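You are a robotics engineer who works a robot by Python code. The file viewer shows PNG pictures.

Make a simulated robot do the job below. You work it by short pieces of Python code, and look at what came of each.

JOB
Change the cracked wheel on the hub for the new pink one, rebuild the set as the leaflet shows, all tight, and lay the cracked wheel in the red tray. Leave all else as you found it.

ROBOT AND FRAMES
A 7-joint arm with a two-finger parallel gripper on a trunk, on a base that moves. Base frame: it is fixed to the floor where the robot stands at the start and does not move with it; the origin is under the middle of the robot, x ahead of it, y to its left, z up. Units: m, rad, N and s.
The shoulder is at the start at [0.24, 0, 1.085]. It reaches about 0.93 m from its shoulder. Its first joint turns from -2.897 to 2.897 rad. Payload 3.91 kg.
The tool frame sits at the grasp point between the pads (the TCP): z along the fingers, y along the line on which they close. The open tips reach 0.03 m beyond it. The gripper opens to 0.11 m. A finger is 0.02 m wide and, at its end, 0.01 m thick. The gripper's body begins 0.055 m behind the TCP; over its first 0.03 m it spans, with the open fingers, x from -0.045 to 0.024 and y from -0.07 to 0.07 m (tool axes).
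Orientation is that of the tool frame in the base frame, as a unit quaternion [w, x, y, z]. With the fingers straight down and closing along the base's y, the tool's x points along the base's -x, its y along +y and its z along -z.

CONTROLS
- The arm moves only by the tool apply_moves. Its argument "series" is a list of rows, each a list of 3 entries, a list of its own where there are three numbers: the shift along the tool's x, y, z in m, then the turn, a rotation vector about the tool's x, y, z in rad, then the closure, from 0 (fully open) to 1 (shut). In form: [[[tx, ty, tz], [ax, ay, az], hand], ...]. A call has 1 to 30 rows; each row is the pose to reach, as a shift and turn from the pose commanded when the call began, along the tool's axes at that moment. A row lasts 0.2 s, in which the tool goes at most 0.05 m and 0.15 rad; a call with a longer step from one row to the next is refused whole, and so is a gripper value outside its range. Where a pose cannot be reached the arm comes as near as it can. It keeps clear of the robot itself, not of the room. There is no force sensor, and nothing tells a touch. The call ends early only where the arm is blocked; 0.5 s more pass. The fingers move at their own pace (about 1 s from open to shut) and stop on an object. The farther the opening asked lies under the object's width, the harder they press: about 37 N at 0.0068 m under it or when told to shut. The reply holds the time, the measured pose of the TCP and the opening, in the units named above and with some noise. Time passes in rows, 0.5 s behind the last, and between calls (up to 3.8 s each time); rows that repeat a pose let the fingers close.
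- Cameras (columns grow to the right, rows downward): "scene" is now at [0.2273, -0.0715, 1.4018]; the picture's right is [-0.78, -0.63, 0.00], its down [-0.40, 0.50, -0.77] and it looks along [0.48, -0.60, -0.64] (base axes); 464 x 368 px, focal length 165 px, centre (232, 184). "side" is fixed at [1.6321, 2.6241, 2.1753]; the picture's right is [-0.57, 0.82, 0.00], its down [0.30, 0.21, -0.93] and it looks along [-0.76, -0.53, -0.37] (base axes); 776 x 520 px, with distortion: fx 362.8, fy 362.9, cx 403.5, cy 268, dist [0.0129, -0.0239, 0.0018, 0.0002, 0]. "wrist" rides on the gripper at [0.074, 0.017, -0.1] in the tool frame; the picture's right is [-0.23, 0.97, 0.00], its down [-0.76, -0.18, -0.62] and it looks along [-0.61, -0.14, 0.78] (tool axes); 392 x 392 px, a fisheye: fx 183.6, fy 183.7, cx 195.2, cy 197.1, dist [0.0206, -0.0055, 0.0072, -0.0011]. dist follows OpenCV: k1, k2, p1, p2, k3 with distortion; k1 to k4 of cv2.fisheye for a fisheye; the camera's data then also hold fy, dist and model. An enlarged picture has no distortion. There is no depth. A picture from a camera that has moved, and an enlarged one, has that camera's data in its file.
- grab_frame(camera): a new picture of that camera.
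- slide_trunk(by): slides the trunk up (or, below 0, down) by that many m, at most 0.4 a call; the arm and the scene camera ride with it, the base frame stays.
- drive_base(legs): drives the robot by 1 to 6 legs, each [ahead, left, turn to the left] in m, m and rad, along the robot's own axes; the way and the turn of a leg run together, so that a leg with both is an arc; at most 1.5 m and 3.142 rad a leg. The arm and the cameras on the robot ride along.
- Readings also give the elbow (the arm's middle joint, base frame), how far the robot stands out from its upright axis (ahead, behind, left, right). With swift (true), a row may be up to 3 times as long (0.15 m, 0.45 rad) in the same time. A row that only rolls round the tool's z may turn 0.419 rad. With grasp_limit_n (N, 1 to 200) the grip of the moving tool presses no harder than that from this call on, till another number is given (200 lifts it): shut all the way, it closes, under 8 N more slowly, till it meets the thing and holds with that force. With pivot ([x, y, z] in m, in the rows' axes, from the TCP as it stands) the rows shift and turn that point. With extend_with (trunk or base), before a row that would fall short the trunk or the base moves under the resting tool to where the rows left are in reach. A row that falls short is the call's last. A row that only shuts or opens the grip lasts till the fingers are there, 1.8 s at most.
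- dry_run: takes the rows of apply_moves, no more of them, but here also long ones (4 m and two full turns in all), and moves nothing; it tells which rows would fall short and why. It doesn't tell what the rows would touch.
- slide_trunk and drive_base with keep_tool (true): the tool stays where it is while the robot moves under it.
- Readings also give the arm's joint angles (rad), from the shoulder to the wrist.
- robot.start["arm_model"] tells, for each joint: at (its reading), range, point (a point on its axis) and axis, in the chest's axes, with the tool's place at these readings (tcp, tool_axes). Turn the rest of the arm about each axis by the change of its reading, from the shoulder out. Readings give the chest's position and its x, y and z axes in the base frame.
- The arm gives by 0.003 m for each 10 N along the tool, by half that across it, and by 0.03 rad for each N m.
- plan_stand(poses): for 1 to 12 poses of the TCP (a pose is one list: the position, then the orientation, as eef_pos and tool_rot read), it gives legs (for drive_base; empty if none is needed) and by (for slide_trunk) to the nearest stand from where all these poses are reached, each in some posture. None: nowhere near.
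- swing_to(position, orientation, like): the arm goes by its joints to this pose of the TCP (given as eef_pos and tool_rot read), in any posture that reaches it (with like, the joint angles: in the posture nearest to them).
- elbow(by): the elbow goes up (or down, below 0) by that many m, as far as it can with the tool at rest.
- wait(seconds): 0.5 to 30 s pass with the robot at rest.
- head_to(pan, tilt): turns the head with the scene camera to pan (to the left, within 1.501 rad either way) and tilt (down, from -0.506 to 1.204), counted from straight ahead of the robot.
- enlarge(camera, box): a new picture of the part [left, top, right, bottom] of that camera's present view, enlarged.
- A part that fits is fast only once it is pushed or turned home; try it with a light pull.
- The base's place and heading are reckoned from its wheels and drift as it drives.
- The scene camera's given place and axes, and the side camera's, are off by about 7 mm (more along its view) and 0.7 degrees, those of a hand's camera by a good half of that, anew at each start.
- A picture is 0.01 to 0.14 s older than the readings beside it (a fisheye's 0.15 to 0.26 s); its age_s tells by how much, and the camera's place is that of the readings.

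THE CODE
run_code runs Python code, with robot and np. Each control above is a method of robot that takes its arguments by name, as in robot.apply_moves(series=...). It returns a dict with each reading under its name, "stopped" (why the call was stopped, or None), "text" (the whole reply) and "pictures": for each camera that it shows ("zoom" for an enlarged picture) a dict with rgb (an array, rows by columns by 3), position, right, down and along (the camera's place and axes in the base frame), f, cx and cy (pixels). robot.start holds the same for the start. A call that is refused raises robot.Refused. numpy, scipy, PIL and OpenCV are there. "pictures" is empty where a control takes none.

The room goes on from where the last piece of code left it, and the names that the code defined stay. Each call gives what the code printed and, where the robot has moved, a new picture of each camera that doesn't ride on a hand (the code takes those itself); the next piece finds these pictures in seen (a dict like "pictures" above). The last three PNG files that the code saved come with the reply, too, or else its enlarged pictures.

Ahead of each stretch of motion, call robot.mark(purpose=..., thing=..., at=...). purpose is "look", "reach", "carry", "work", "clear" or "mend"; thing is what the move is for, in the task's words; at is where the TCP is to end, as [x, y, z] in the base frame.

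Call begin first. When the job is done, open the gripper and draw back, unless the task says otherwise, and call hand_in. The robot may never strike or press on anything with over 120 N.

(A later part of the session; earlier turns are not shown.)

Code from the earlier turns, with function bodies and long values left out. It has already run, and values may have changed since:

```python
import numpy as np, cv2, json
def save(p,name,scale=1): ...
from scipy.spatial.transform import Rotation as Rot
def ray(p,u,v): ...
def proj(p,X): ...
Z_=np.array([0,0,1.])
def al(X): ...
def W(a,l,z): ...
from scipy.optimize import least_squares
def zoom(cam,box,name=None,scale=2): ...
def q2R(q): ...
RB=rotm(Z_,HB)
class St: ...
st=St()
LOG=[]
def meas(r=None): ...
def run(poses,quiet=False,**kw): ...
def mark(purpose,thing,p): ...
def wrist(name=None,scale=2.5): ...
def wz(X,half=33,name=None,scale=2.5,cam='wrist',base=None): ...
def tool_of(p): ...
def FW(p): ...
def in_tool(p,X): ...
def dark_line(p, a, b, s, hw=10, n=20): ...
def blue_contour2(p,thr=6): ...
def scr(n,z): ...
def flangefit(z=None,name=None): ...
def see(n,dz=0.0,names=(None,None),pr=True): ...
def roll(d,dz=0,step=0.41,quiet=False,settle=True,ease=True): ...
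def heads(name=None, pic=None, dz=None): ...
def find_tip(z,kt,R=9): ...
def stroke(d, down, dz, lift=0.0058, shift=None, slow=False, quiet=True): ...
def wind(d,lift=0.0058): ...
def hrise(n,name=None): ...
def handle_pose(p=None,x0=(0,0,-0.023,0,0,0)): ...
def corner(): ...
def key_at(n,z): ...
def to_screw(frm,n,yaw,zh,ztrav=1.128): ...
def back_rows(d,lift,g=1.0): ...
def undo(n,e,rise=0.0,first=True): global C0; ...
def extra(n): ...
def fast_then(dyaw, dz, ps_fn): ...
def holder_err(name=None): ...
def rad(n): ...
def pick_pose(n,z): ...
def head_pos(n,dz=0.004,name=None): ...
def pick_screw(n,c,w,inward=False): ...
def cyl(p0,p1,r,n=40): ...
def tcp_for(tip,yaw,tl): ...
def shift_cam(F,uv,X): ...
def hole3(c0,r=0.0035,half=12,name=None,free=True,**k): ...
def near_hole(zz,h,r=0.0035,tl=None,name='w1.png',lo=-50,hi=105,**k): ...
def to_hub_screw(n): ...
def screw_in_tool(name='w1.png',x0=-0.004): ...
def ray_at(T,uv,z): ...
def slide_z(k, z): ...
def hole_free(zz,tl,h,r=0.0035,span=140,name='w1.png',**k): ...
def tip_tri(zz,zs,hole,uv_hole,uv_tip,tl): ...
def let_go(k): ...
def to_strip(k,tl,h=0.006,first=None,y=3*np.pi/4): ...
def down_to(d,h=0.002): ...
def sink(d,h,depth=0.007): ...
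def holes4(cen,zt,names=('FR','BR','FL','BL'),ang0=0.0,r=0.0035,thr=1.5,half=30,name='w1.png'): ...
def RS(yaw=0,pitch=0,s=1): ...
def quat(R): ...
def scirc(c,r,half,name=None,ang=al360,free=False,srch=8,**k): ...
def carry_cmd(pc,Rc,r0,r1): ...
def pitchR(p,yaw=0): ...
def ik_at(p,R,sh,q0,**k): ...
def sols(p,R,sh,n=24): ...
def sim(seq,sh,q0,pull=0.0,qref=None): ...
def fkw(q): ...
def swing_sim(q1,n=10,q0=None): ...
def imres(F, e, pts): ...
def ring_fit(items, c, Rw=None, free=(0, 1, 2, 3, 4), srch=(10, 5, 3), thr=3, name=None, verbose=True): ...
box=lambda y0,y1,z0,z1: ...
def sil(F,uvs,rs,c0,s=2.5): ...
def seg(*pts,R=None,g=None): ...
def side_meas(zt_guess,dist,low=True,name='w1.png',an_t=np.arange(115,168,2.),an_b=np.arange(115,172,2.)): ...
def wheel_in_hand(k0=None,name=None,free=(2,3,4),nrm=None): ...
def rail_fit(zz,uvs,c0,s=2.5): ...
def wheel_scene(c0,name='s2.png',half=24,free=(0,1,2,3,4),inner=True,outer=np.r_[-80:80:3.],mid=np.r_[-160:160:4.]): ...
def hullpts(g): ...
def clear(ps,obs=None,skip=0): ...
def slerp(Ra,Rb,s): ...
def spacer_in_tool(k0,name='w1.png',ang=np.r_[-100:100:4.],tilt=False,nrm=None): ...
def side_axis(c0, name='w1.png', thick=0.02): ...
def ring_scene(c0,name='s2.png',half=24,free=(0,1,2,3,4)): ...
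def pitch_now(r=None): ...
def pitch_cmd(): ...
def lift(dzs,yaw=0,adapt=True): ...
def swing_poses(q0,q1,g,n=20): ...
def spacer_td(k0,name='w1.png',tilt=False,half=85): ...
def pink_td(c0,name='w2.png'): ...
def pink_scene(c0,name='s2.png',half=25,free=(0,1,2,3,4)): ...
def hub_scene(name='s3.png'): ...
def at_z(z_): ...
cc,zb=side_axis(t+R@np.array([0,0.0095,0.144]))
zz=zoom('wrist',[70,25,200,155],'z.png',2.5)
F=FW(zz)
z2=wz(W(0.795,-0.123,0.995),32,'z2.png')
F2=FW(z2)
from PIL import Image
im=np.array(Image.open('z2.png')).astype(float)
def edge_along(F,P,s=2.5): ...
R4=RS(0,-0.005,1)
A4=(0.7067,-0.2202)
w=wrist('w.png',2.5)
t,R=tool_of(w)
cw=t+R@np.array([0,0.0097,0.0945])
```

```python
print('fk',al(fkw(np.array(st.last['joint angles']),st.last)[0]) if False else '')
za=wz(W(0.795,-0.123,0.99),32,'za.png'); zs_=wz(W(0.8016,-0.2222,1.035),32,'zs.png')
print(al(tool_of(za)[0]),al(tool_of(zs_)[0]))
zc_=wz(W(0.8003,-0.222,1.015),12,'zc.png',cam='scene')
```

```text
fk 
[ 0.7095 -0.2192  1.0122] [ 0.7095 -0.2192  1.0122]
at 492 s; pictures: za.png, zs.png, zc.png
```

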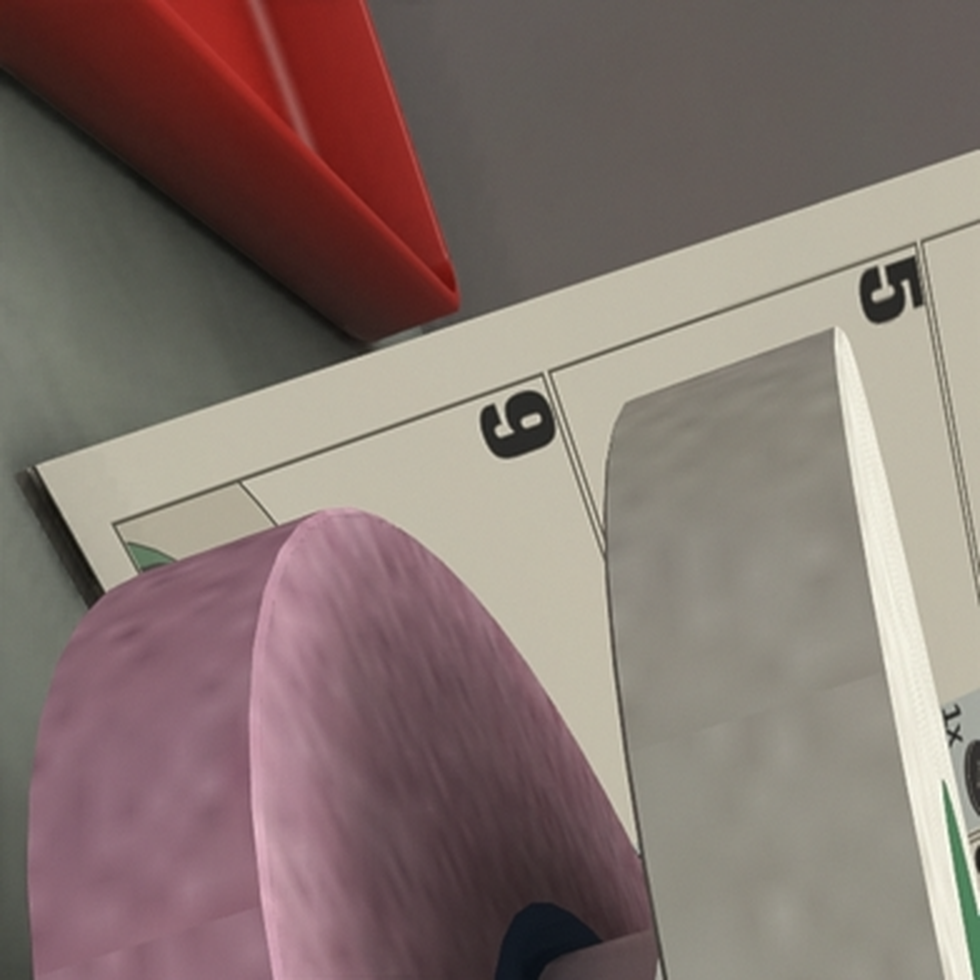

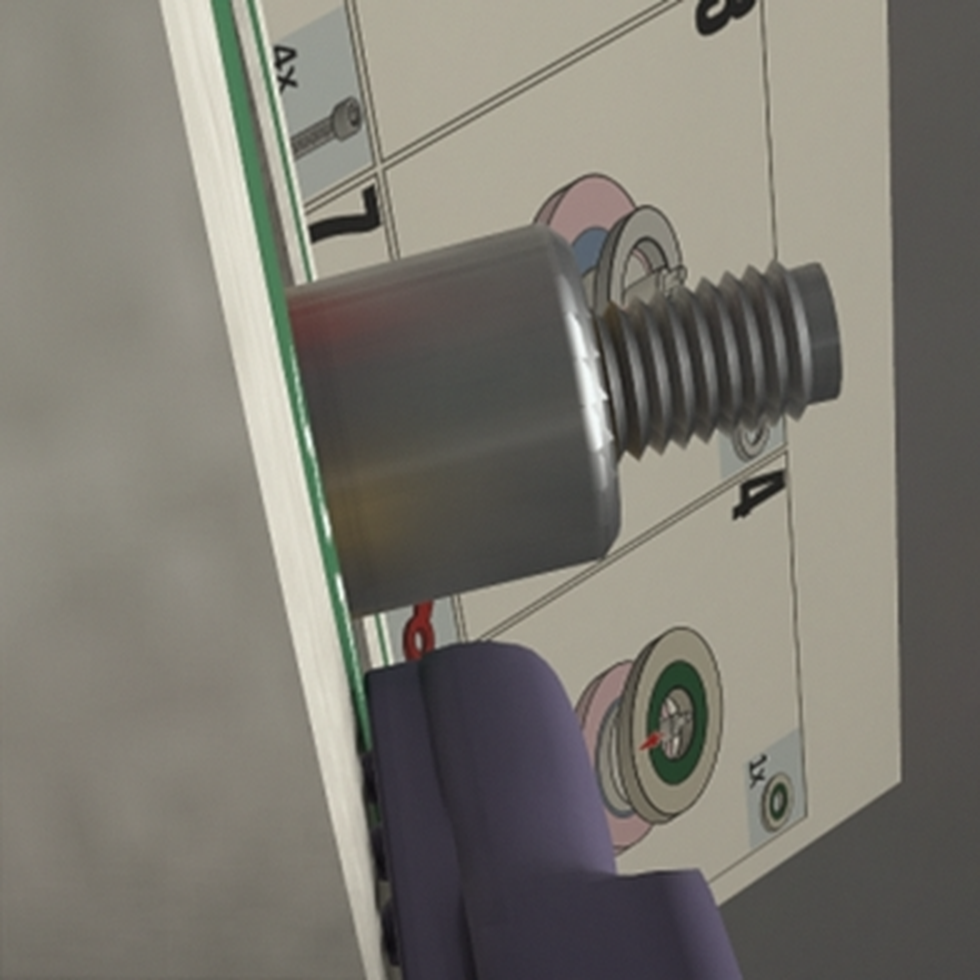

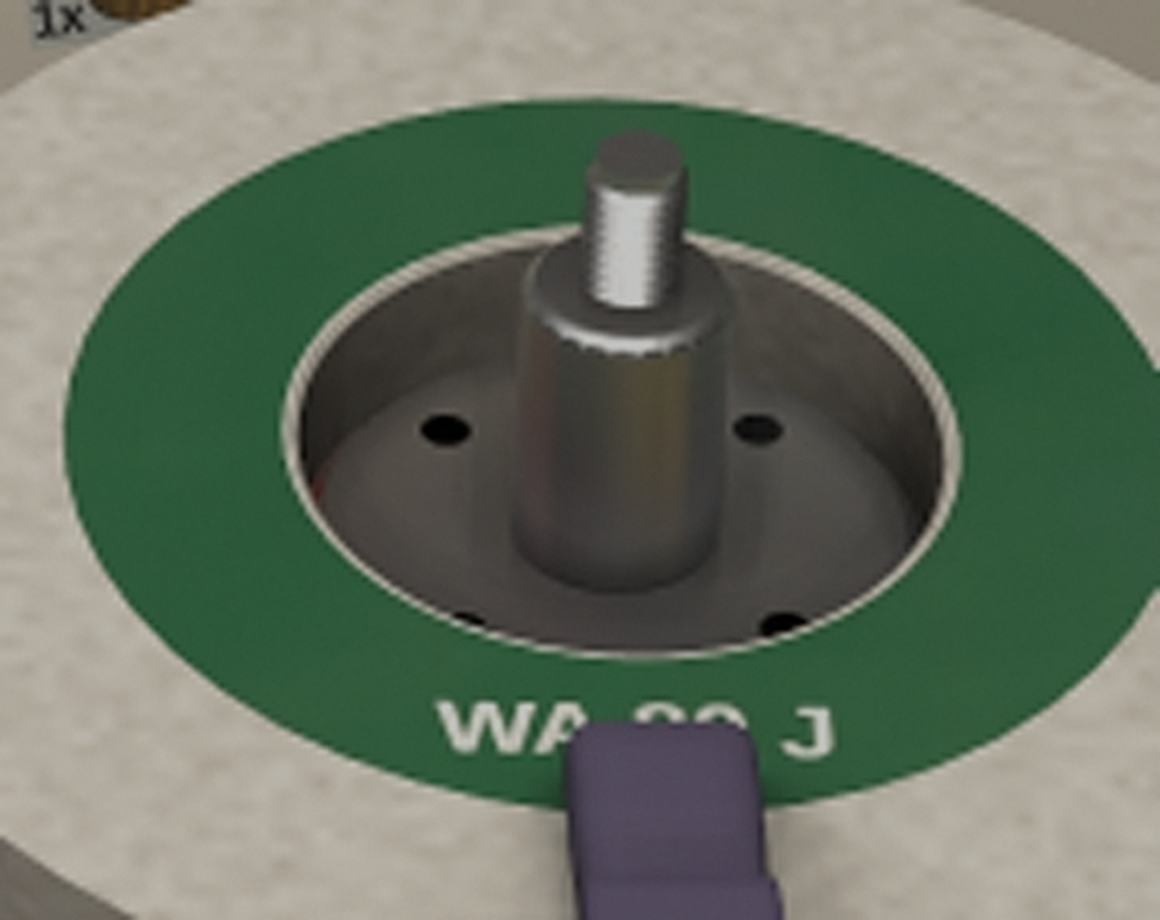

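```python
def edge_v(name,u,v,h=14):
    im=np.array(Image.open(name)).astype(float); col=im[v-h:v+h,u-1:u+2].mean(1)
    g=np.linalg.norm(np.diff(col,axis=0),axis=1); i=np.argmax(g); lo=max(i-3,0); wv=g[lo:i+4]-g[lo:i+4].min(); return u+0.5,v-h+(np.arange(lo,lo+len(wv))*wv).sum()/wv.sum()+1.0
def ldist(F,uv,c,ax=Z_):
    o,d=ray(F,uv[0]/2.5,uv[1]/2.5); n=np.cross(d,ax); n/=np.linalg.norm(n); return (c-o)@n
Fa,Fs_=FW(za),FW(zs_)
e=dict(sl=edge_v('zs.png',430,254),sr=edge_v('zs.png',490,583),pl=edge_v('za.png',220,544),wl=edge_v('za.png',730,364))
print(e)
def f(v):
    c=W(v[0],v[1],1.0); return [ldist(Fs_,e['sl'],c)+ldist(Fs_,e['sr'],c),abs(ldist(Fa,e['pl'],c))-0.1]
s=least_squares(f,[0.8016,-0.222]); hubc=W(*s.x,1.0); print('hub',s.x,'spindle r',ldist(Fs_,e['sl'],hubc),ldist(Fs_,e['sr'],hubc))
t,R=tool_of(za); print('hub in tool',R.T@(W(*s.x,al(t)[2]-0.007)-t))
# white in tool from the rest picture
save(zb,'zb.png',2.5)
eb=[edge_v('zb.png',425,200,8),edge_v('zb.png',582,936,8)]; print(eb)
x,f_=sil(FW(zb),eb,[0.1,0.1],cc); print('white in tool at pregrasp',in_tool(zb,W(*x,0.9154)))
for dist in (0.0935,0.0945,0.0955,0.0965):
    s2=least_squares(lambda v:[abs(ldist(Fa,e['wl'],t+R@np.array([v[0],0,dist]),R[:,1]))-0.1],[0.0]); cw_=t+R@np.array([s2.x[0],-0.01,dist]); print(dist,'x',s2.x,'bottom centre',al(cw_))
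```

```text
{'sl': (430.5, np.float64(250.68014225690808)), 'sr': (490.5, np.float64(586.2295264019593)), 'pl': (220.5, np.float64(545.5192595546507)), 'wl': (730.5, np.float64(364.49360135704035))}
hub [ 0.8039 -0.2202] spindle r 0.01243603640410288 -0.012436036400998137
hub in tool [-0.0009 -0.01    0.0941]
[(425.5, np.float64(202.66921854999785)), (582.5, np.float64(942.1152761908637))]
white in tool at pregrasp [-0.0019  0.      0.1443]
0.0935 x [-0.0008] bottom centre [ 0.8033 -0.2201  1.0052]
0.0945 x [-0.0006] bottom centre [ 0.8043 -0.2199  1.0052]
0.0955 x [-0.0004] bottom centre [ 0.8053 -0.2197  1.0053]
0.0965 x [-0.0002] bottom centre [ 0.8063 -0.2195  1.0053]
at 492 s; pictures: zb.png
```

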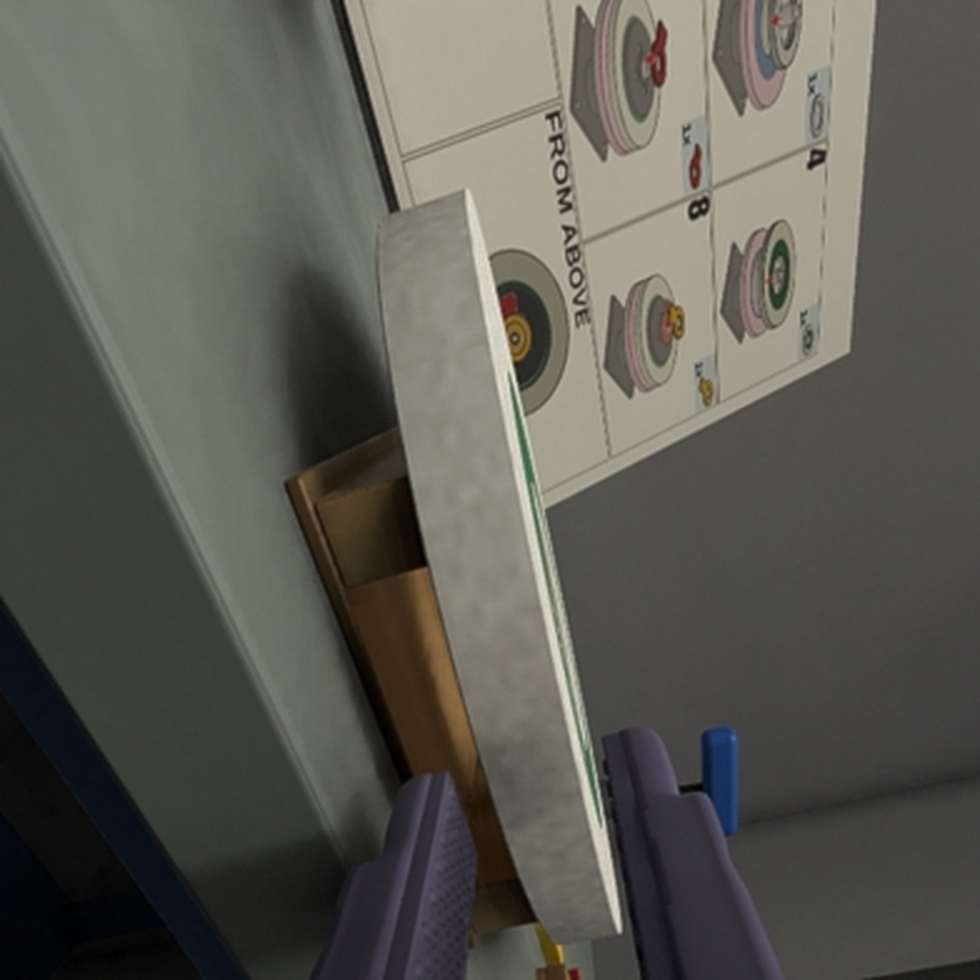

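```python
for p_,R_,r_ in LOG[-52:-4]+LOG[-4:]:
    pm,Rm=np.array(r_['eef_pos']),q2R(r_['tool_rot'])
    if abs(R_[2,2])<0.5: print(r_['time'],np.round(al(p_),4),'pitch %.3f'%(-np.arcsin(R_[2,2])),'err',np.round(al(pm-p_)*1000,1),'rot',np.round(RB.T@Rot.from_matrix(Rm@R_.T).as_rotvec(),3),r_['gripper_width'])
im=Image.open('zb.png'); im.crop((520,900,640,975)).resize((960,600),Image.BICUBIC).save('c1.png'); im.crop((370,170,490,245)).resize((960,600),Image.BICUBIC).save('c2.png')
```

```text
394.2 [ 0.652  -0.2225  0.9995] pitch -0.000 err [-1.7  0.9 -0.5] rot [ 0.003 -0.004 -0.002] 0.0263
395.6 [ 0.697  -0.2221  1.004 ] pitch -0.000 err [ 0.5  0.6 -0.5] rot [ 0.002 -0.002  0.   ] 0.0266
397.9 [ 0.7082 -0.2221  1.0038] pitch -0.000 err [ 0.9 -0.2 -0.2] rot [-0.     0.012 -0.002] 0.0202
399.2 [ 0.7082 -0.2221  1.0128] pitch -0.020 err [ 0.5  1.1 -0.3] rot [-0.001  0.036 -0.002] 0.0202
404.5 [ 0.673  -0.4825  0.9217] pitch -0.036 err [-0.2 -0.7 -1.3] rot [-0.003 -0.001 -0.002] 0.0202
405.9 [ 0.675  -0.4825  0.9137] pitch -0.003 err [ 0.1 -0.3 -0.9] rot [ 0.     0.001 -0.008] 0.0202
407.3 [ 0.675  -0.4825  0.9137] pitch -0.003 err [-0.5 -0.7 -0.4] rot [0.002 0.    0.003] 0.0299
421.0 [ 0.652  -0.2221  0.9649] pitch -0.000 err [-0.2  0.1 -0.4] rot [ 0.001  0.001 -0.003] 0.03
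422.9 [ 0.713  -0.2206  0.9659] pitch -0.000 err [-4.3 -0.9  0.3] rot [-0.     0.005  0.003] 0.0201
424.0 [ 0.713  -0.2206  0.9749] pitch -0.036 err [-2.   0.2 -8.3] rot [0.    0.049 0.005] 0.0201
424.6 [ 0.7095 -0.2206  0.9749] pitch -0.036 err [ 1.4  0.1 -8.3] rot [0.003 0.048 0.005] 0.0201
425.4 [ 0.7098 -0.2206  0.9694] pitch -0.056 err [-0.7 -1.1 -3.4] rot [0.    0.046 0.   ] 0.0201
426.4 [ 0.7098 -0.2206  0.9754] pitch -0.054 err [-0.4  0.2 -6.2] rot [ 0.     0.049 -0.003] 0.0201
427.6 [ 0.7098 -0.2206  0.9944] pitch -0.049 err [-1.5  1.3 -2. ] rot [0.002 0.039 0.002] 0.0201
429.6 [ 0.7098 -0.2206  1.0174] pitch -0.039 err [-0.1 -0.1 -0.3] rot [ 0.003  0.02  -0.005] 0.0201
438.5 [0.6025 0.275  0.902 ] pitch -0.002 err [-0.6  1.4 -1.6] rot [-0.002 -0.     0.   ] 0.0198
440.5 [0.5985 0.275  0.8905] pitch -0.002 err [0.4 0.8 0.3] rot [-0.001 -0.002 -0.002] 0.0198
442.3 [0.5985 0.275  0.8905] pitch -0.002 err [-0.8  0.5 -0. ] rot [-0.002 -0.     0.   ] 0.0321
444.3 [0.5685 0.275  1.0205] pitch -0.002 err [-2.   1.5  0.7] rot [-0.002  0.005  0.003] 0.0341
464.1 [0.622  0.038  0.9135] pitch -0.000 err [-0.6 -0.2 -0.6] rot [-0.001 -0.001 -0.   ] 0.0303
465.5 [0.6753 0.0393 0.9129] pitch -0.000 err [ 0.2 -0.5  1. ] rot [-0.001 -0.001 -0.   ] 0.0252
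466.3 [0.6753 0.0393 0.9129] pitch -0.000 err [ 0.2 -0.5  1. ] rot [-0.001 -0.001 -0.003] 0.0197
467.9 [0.6753 0.0393 0.9349] pitch -0.042 err [-0.1  0.8 -2.2] rot [-0.001  0.014 -0.007] 0.0197
472.9 [ 0.706  -0.2218  1.028 ] pitch -0.000 err [-0.1 -0.1 -0.1] rot [ 0.     0.003 -0.005] 0.0197
474.4 [ 0.7077 -0.2205  1.007 ] pitch -0.003 err [-0.7 -0.7 -0.6] rot [ 0.002  0.007 -0.   ] 0.0197
475.4 [ 0.7077 -0.2205  0.99  ] pitch -0.003 err [-0.3  0.1  0.3] rot [ 0.001  0.004 -0.   ] 0.0197
476.8 [ 0.7077 -0.2205  0.964 ] pitch -0.003 err [-1.3 -0.4  1.3] rot [ 0.003 -0.001 -0.002] 0.0197
478.5 [ 0.7077 -0.2205  0.964 ] pitch -0.003 err [-0.   1.4 -0.1] rot [ 0.003 -0.001 -0.002] 0.0299
481.3 [ 0.625  -0.4827  0.9142] pitch -0.000 err [0.6 1.1 0.5] rot [0.002 0.    0.005] 0.0279
483.2 [ 0.6748 -0.483   0.9134] pitch -0.000 err [-0.8 -0.2 -0.5] rot [ 0.002 -0.002  0.   ] 0.0268
484.0 [ 0.6748 -0.483   0.9134] pitch -0.000 err [-0.8 -0.5  0.4] rot [ 0.    -0.002 -0.002] 0.02
485.6 [ 0.6748 -0.483   0.9394] pitch -0.040 err [-0.8 -0.9 -2.5] rot [0.    0.009 0.   ] 0.02
490.4 [ 0.706  -0.2215  1.028 ] pitch -0.003 err [ 0.3 -0.3  0. ] rot [0.005 0.005 0.003] 0.02
492.0 [ 0.7067 -0.2202  1.008 ] pitch -0.005 err [0.8 0.8 2.8] rot [ 0.001 -0.026  0.001] 0.02
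at 492 s; pictures: c1.png, c2.png
```

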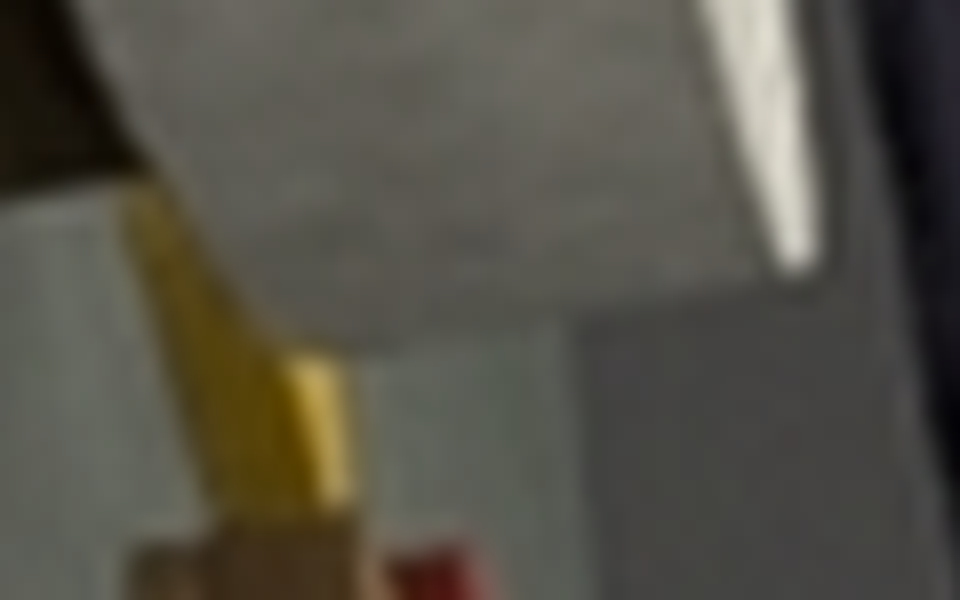

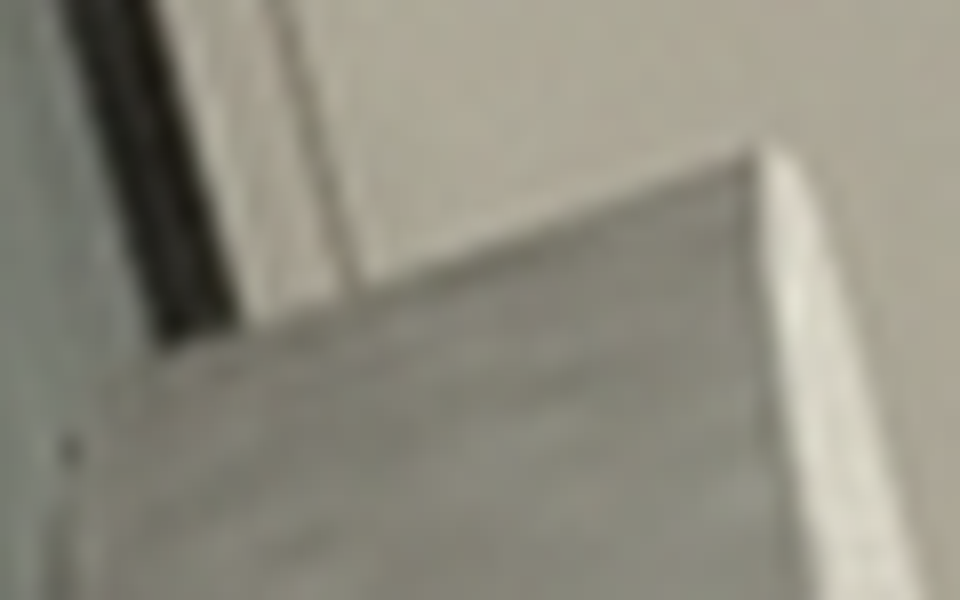

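```python
mark('work','white wheel',W(0.7079,-0.2204,1.001))
A4=(0.7079,-0.2204)
r=run([(W(*A4,z),R4,1.0) for z in (1.009,1.008,1.006,1.006)])
print('pitch',pitch_now())
w=wrist('w.png',2.5)
t,R=tool_of(w); cw=t+R@np.array([0,0.0097,0.0945])
res=wheel_scene(cw)
```

```text
t 493.0 stop None | alz [ 0.7076 -0.2202  1.0099] yaw 1.629 err mm [-0.3  0.2  3.9] rot [ 0.002 -0.037  0.   ] w 0.02 
   q [-1.154, 0.993, 1.868, 2.307, 0.588, -1.189, 0.185] elb [0.35 0.1  0.96] trunk [-0.675, 0.007]
pitch -0.042358378990256455
centre [ 0.7996 -0.2221  1.0219] normal (a,l) [-0.0406 -0.0004] res 0.106 [80, 43, 54]
at 493 s; pictures: scene, side, w.png, s2.png
```

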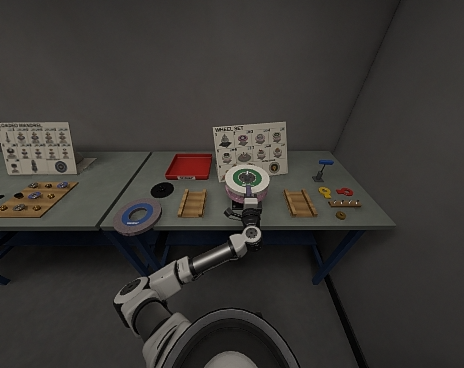

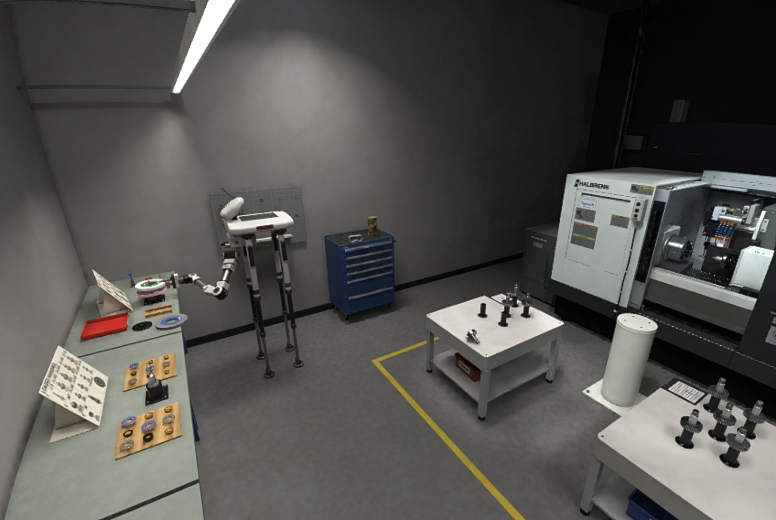

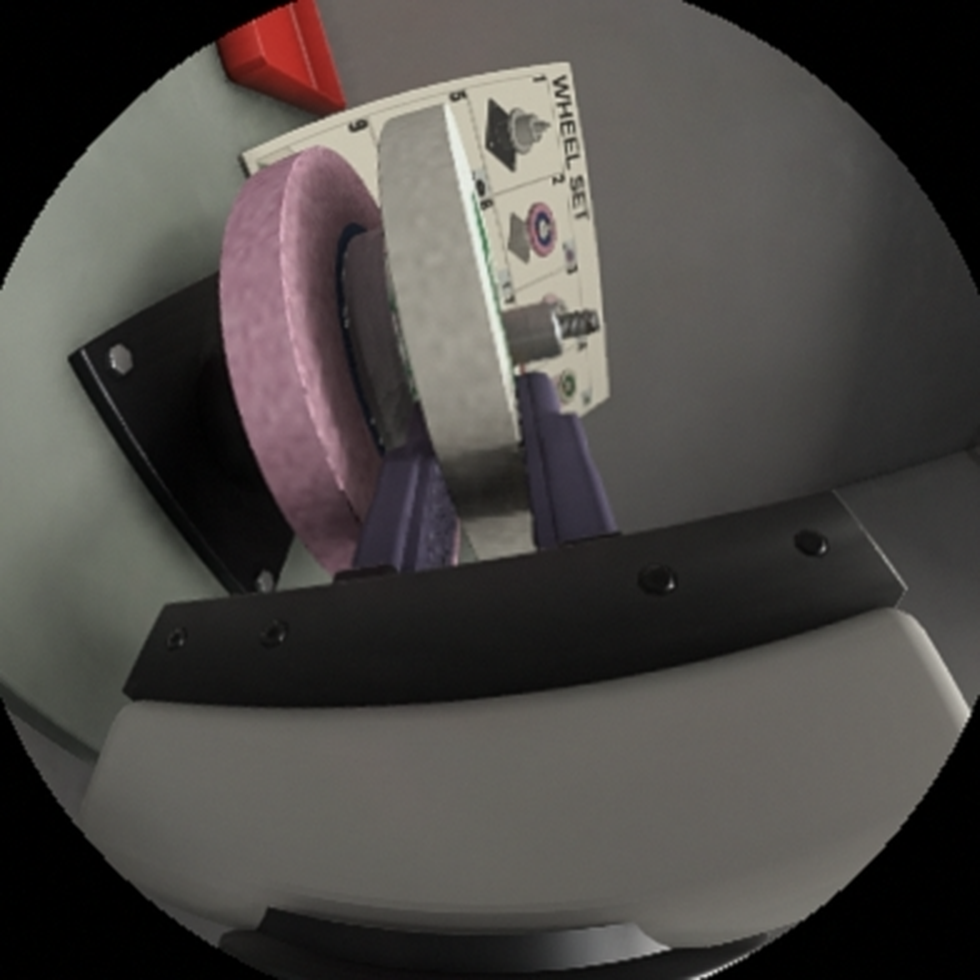

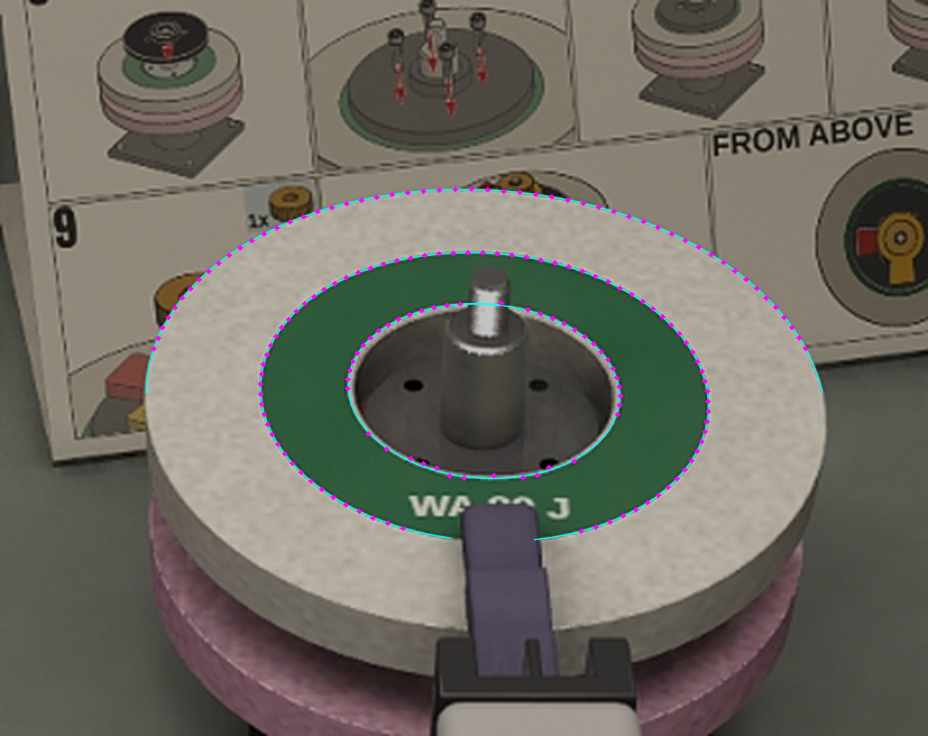

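```python
zs2=wz(W(0.8016,-0.2222,1.035),32,'zs2.png')
t,R=tool_of(zs2)
zf=wz(t+R@np.array([0.01,-0.02,0.04]),32,'zf.png')
print(edge_v('zs2.png',430,250),edge_v('zs2.png',490,583))
zc2=wz(W(0.8003,-0.222,1.015),12,'zc.png',cam='scene')
```

```text
(430.5, np.float64(247.6840227964998)) (490.5, np.float64(577.7435137534089))
at 493 s; pictures: zs2.png, zf.png, zc.png
```

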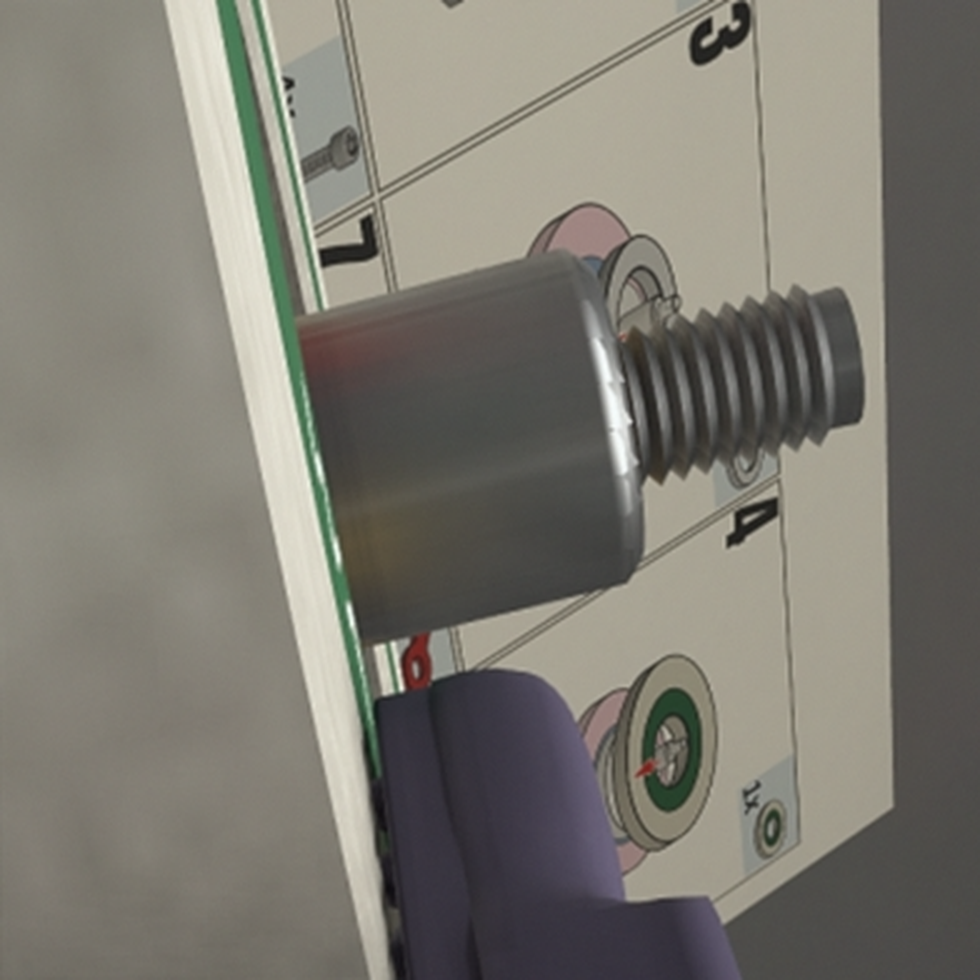

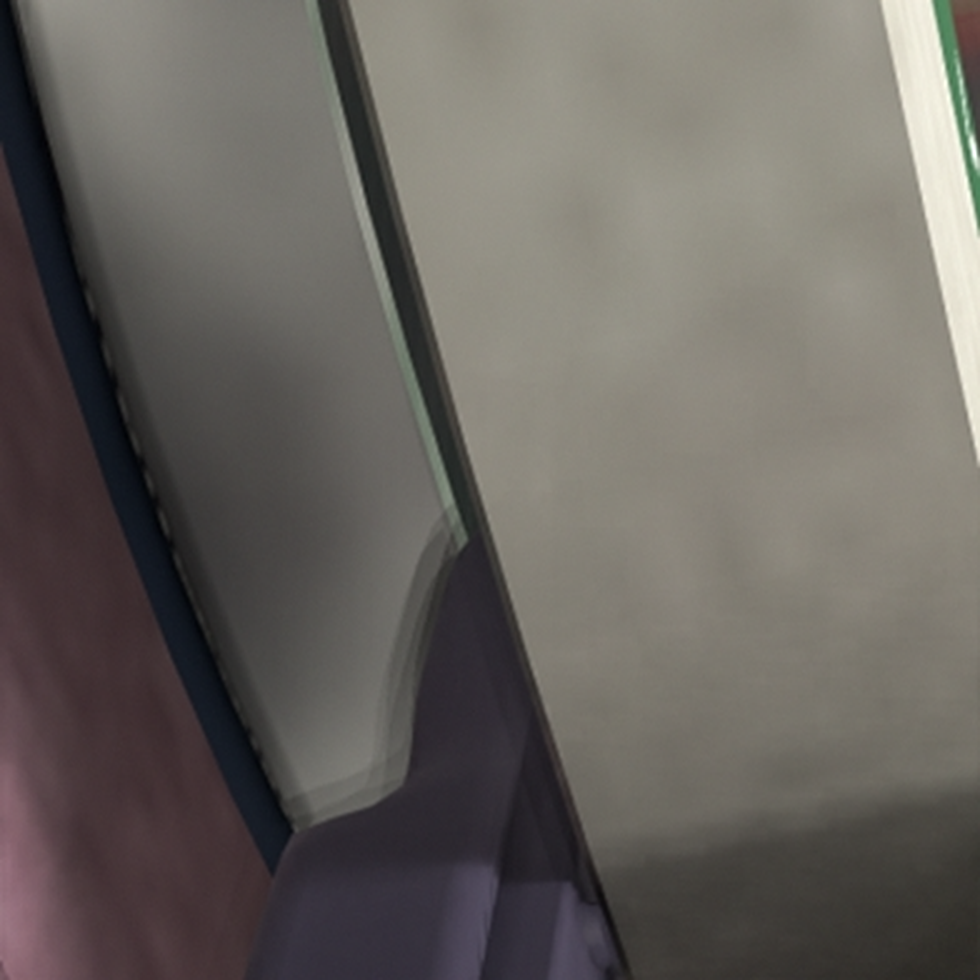

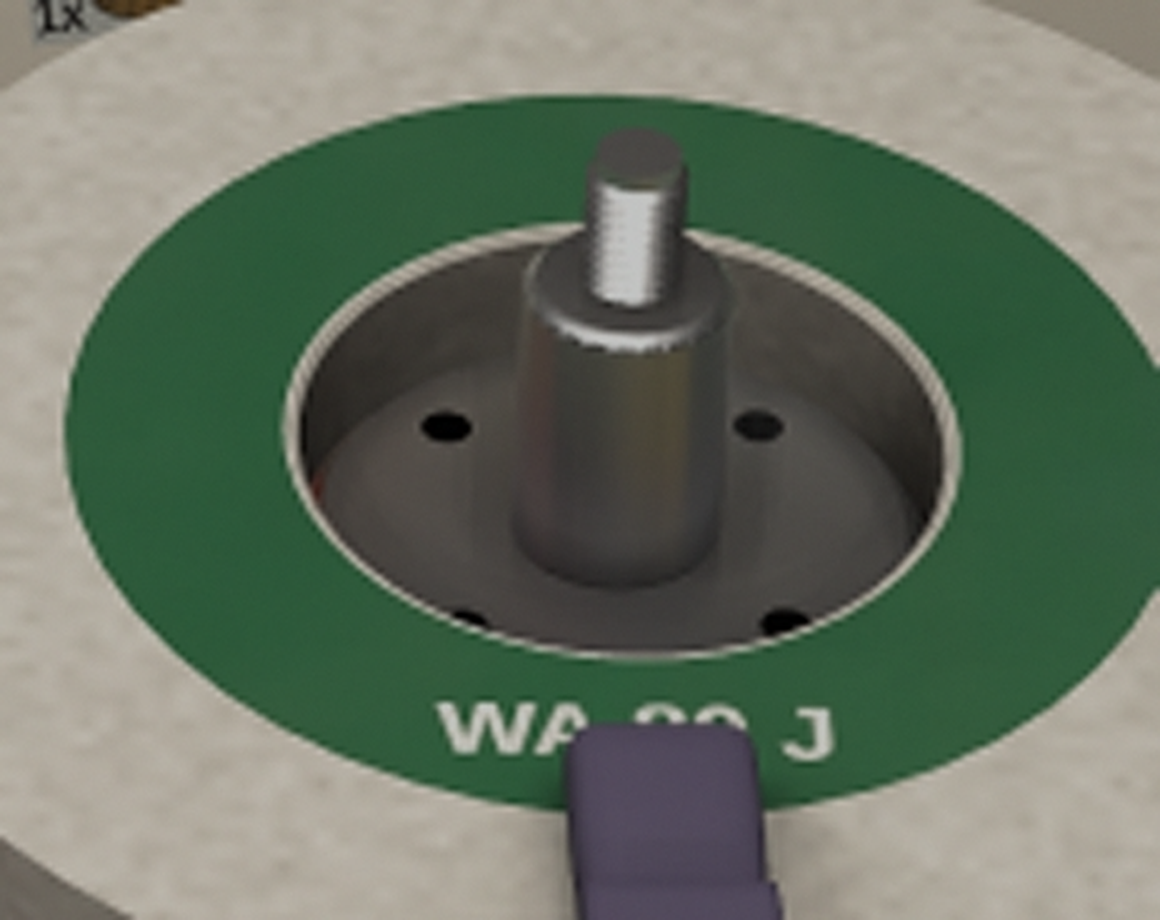

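```python
mark('mend','white wheel',W(0.7081,-0.2204,1.0175))
A4=(0.7081,-0.2204)
r=run([(W(*A4,z),R4,1.0) for z in (1.010,1.014,1.0175,1.0175)])
print('pitch',pitch_now())
w=wrist()
t,R=tool_of(w); cw=t+R@np.array([0,0.0097,0.0945])
res=wheel_scene(cw)
zs3=wz(W(0.8016,-0.2222,1.035),32,'zs.png'); za3=wz(W(0.795,-0.123,0.995),32,'za.png')
```

```text
t 494.0 stop None | alz [ 0.7077 -0.2203  1.0163] yaw -3.139 err mm [-0.4  0.1 -1.2] rot [0.005 0.005 0.001] w 0.02 
   q [-1.136, 1.011, 1.827, 2.33, 0.497, -1.223, 0.23] elb [0.35 0.1  0.96] trunk [-0.675, 0.007]
pitch 6.997250080688556e-06
centre [ 0.8012 -0.2224  1.0239] normal (a,l) [ 0.002  -0.0032] res 0.106 [80, 45, 54]
at 494 s; pictures: scene, side, s2.png, zs.png, za.png
```

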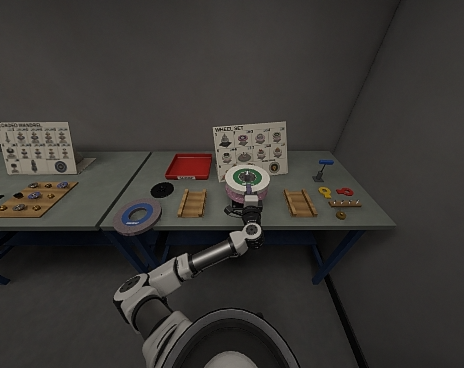

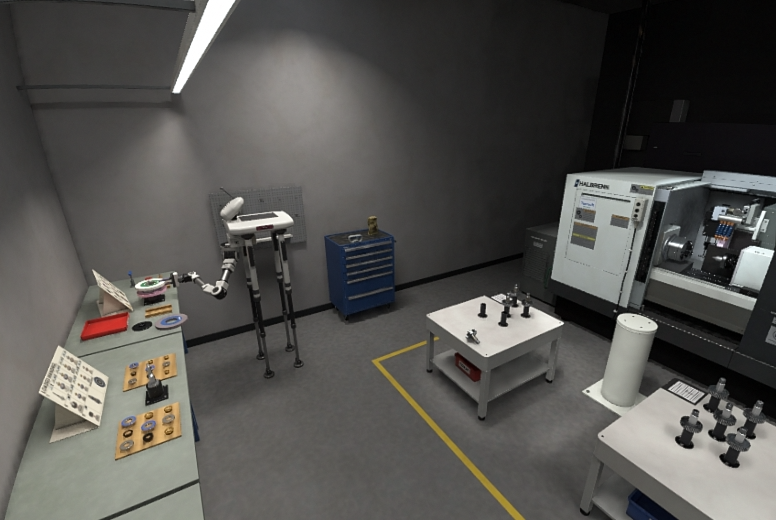

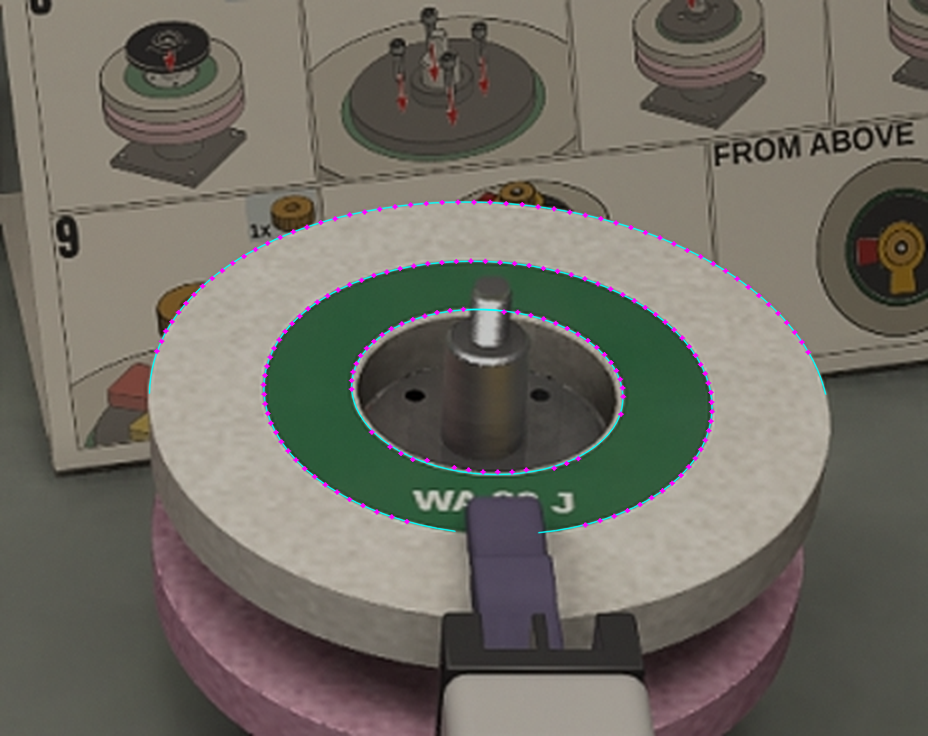

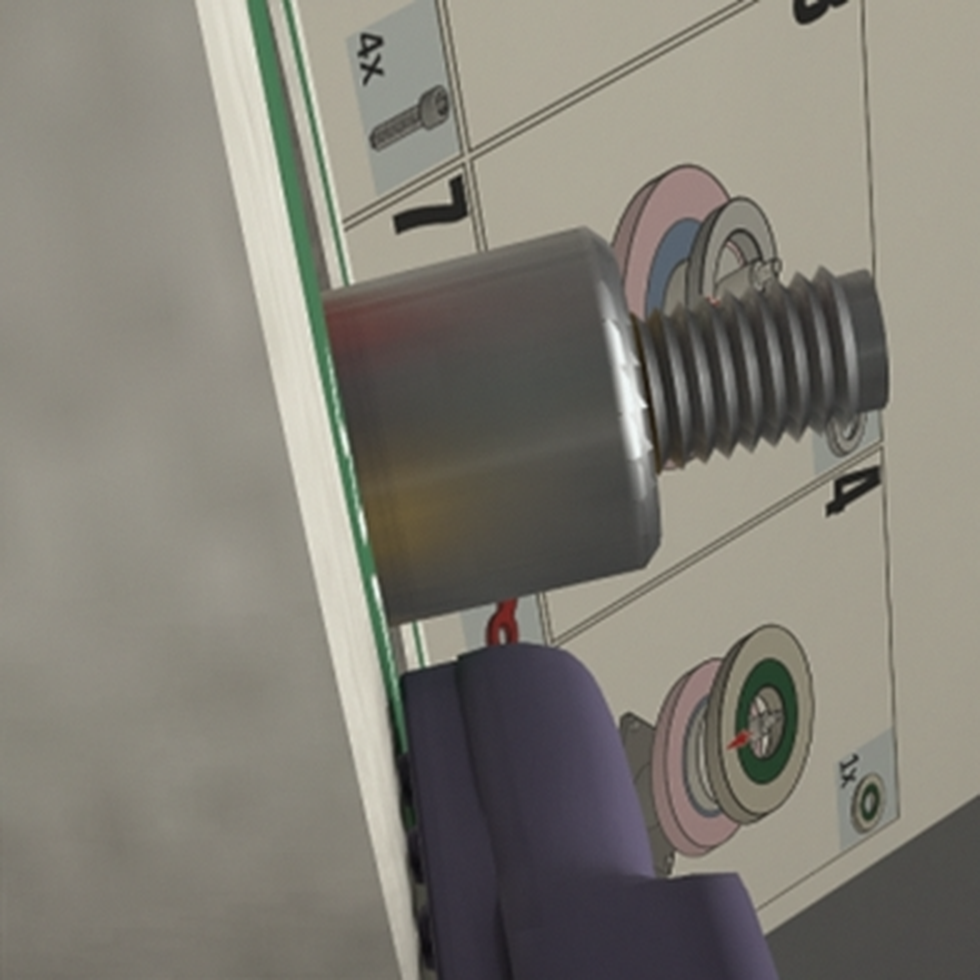

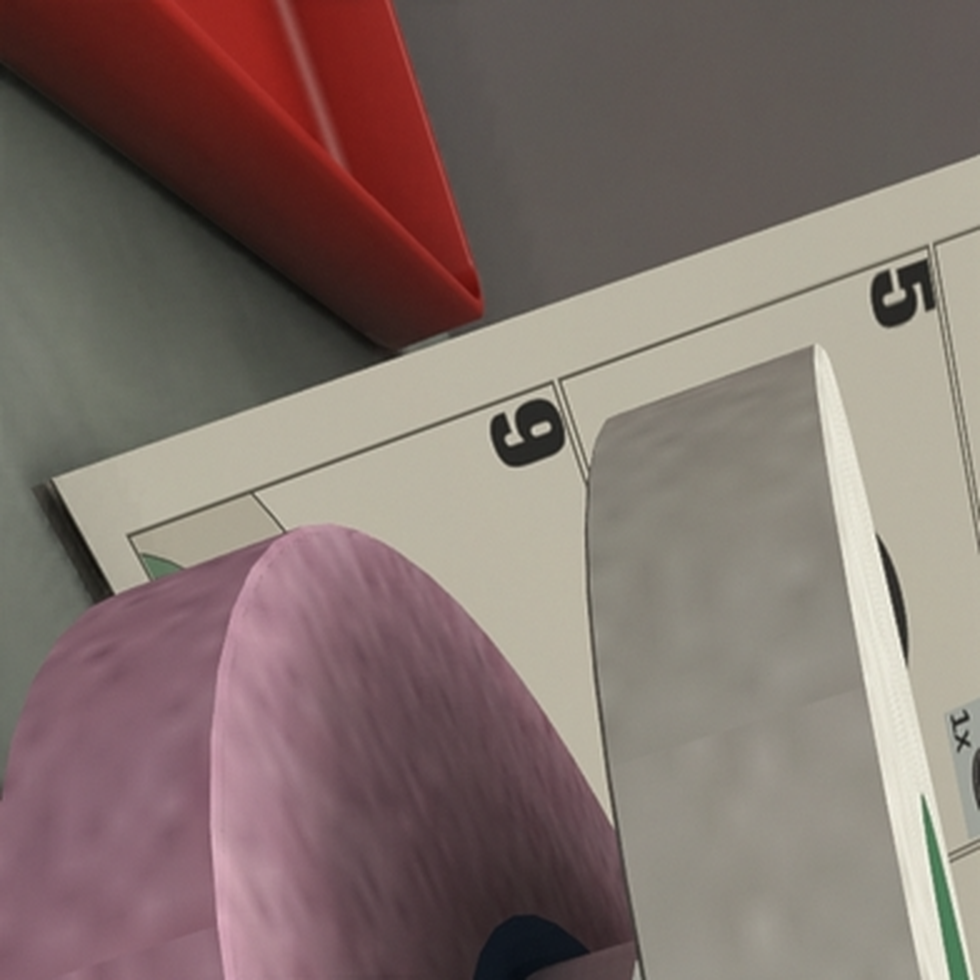

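```python
mark('work','white wheel',W(0.7078,-0.2202,1.001))
A4=(0.7078,-0.2202)
r=run([(W(*A4,z),R4,1.0) for z in (1.0165,1.015,1.0135,1.012,1.010,1.008)])
print('pitch',pitch_now())
w=wrist()
t,R=tool_of(w); cw=t+R@np.array([0,0.0097,0.0945])
res=wheel_scene(cw)
```

```text
t 495.4 stop None | alz [ 0.7072 -0.2202  1.0088] yaw 2.556 err mm [-0.6  0.   0.8] rot [0.002 0.003 0.   ] w 0.02 
   q [-1.147, 1.0, 1.85, 2.318, 0.527, -1.208, 0.215] elb [0.35 0.1  0.96] trunk [-0.675, 0.007]
pitch -0.0015646170972554321
centre [ 0.8011 -0.2222  1.0162] normal (a,l) [-0. -0.] res 0.173 [78, 39, 54]
at 495 s; pictures: scene, side, s2.png
```

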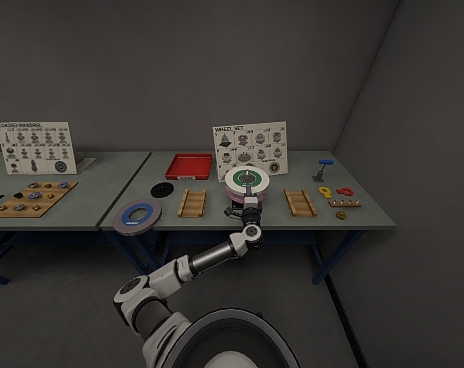

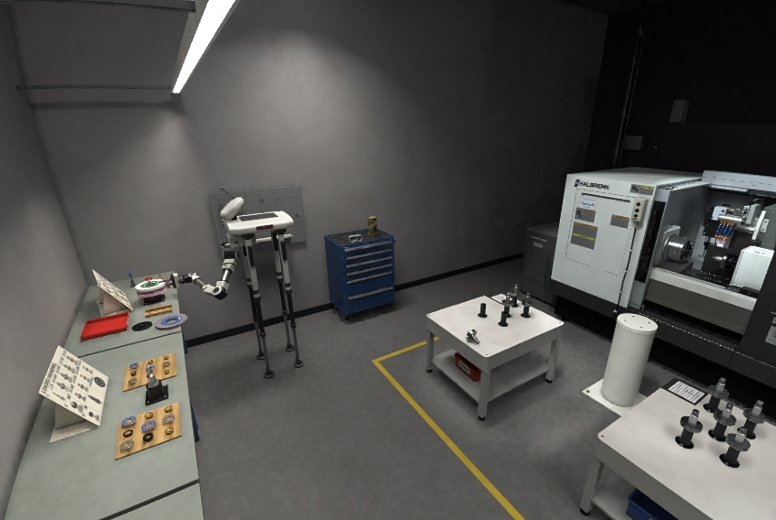

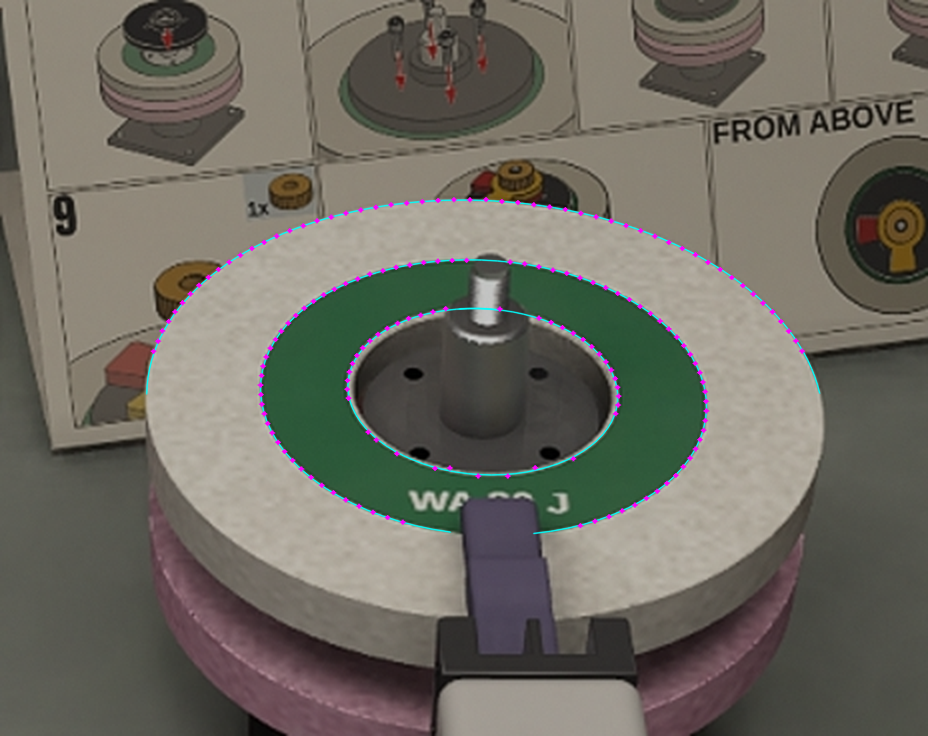

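```python
r=run([(W(*A4,z),R4,1.0) for z in (1.0055,1.003,1.0015,1.0008)])
print('pitch',pitch_now())
w=wrist('w.png')
t,R=tool_of(w); cw=t+R@np.array([0,0.0097,0.0945])
res=wheel_scene(cw)
```

```text
t 496.5 stop None | alz [ 0.7076 -0.2207  1.0015] yaw 2.094 err mm [-0.2 -0.5  0.7] rot [0.002 0.002 0.003] w 0.02 
   q [-1.152, 0.991, 1.868, 2.307, 0.55, -1.201, 0.202] elb [0.34 0.1  0.95] trunk [-0.675, 0.007]
pitch -0.0027450171724060263
centre [ 0.8007 -0.2222  1.009 ] normal (a,l) [-0.0004 -0.0022] res 0.12 [80, 45, 54]
at 496 s; pictures: scene, side, w.png, s2.png
```

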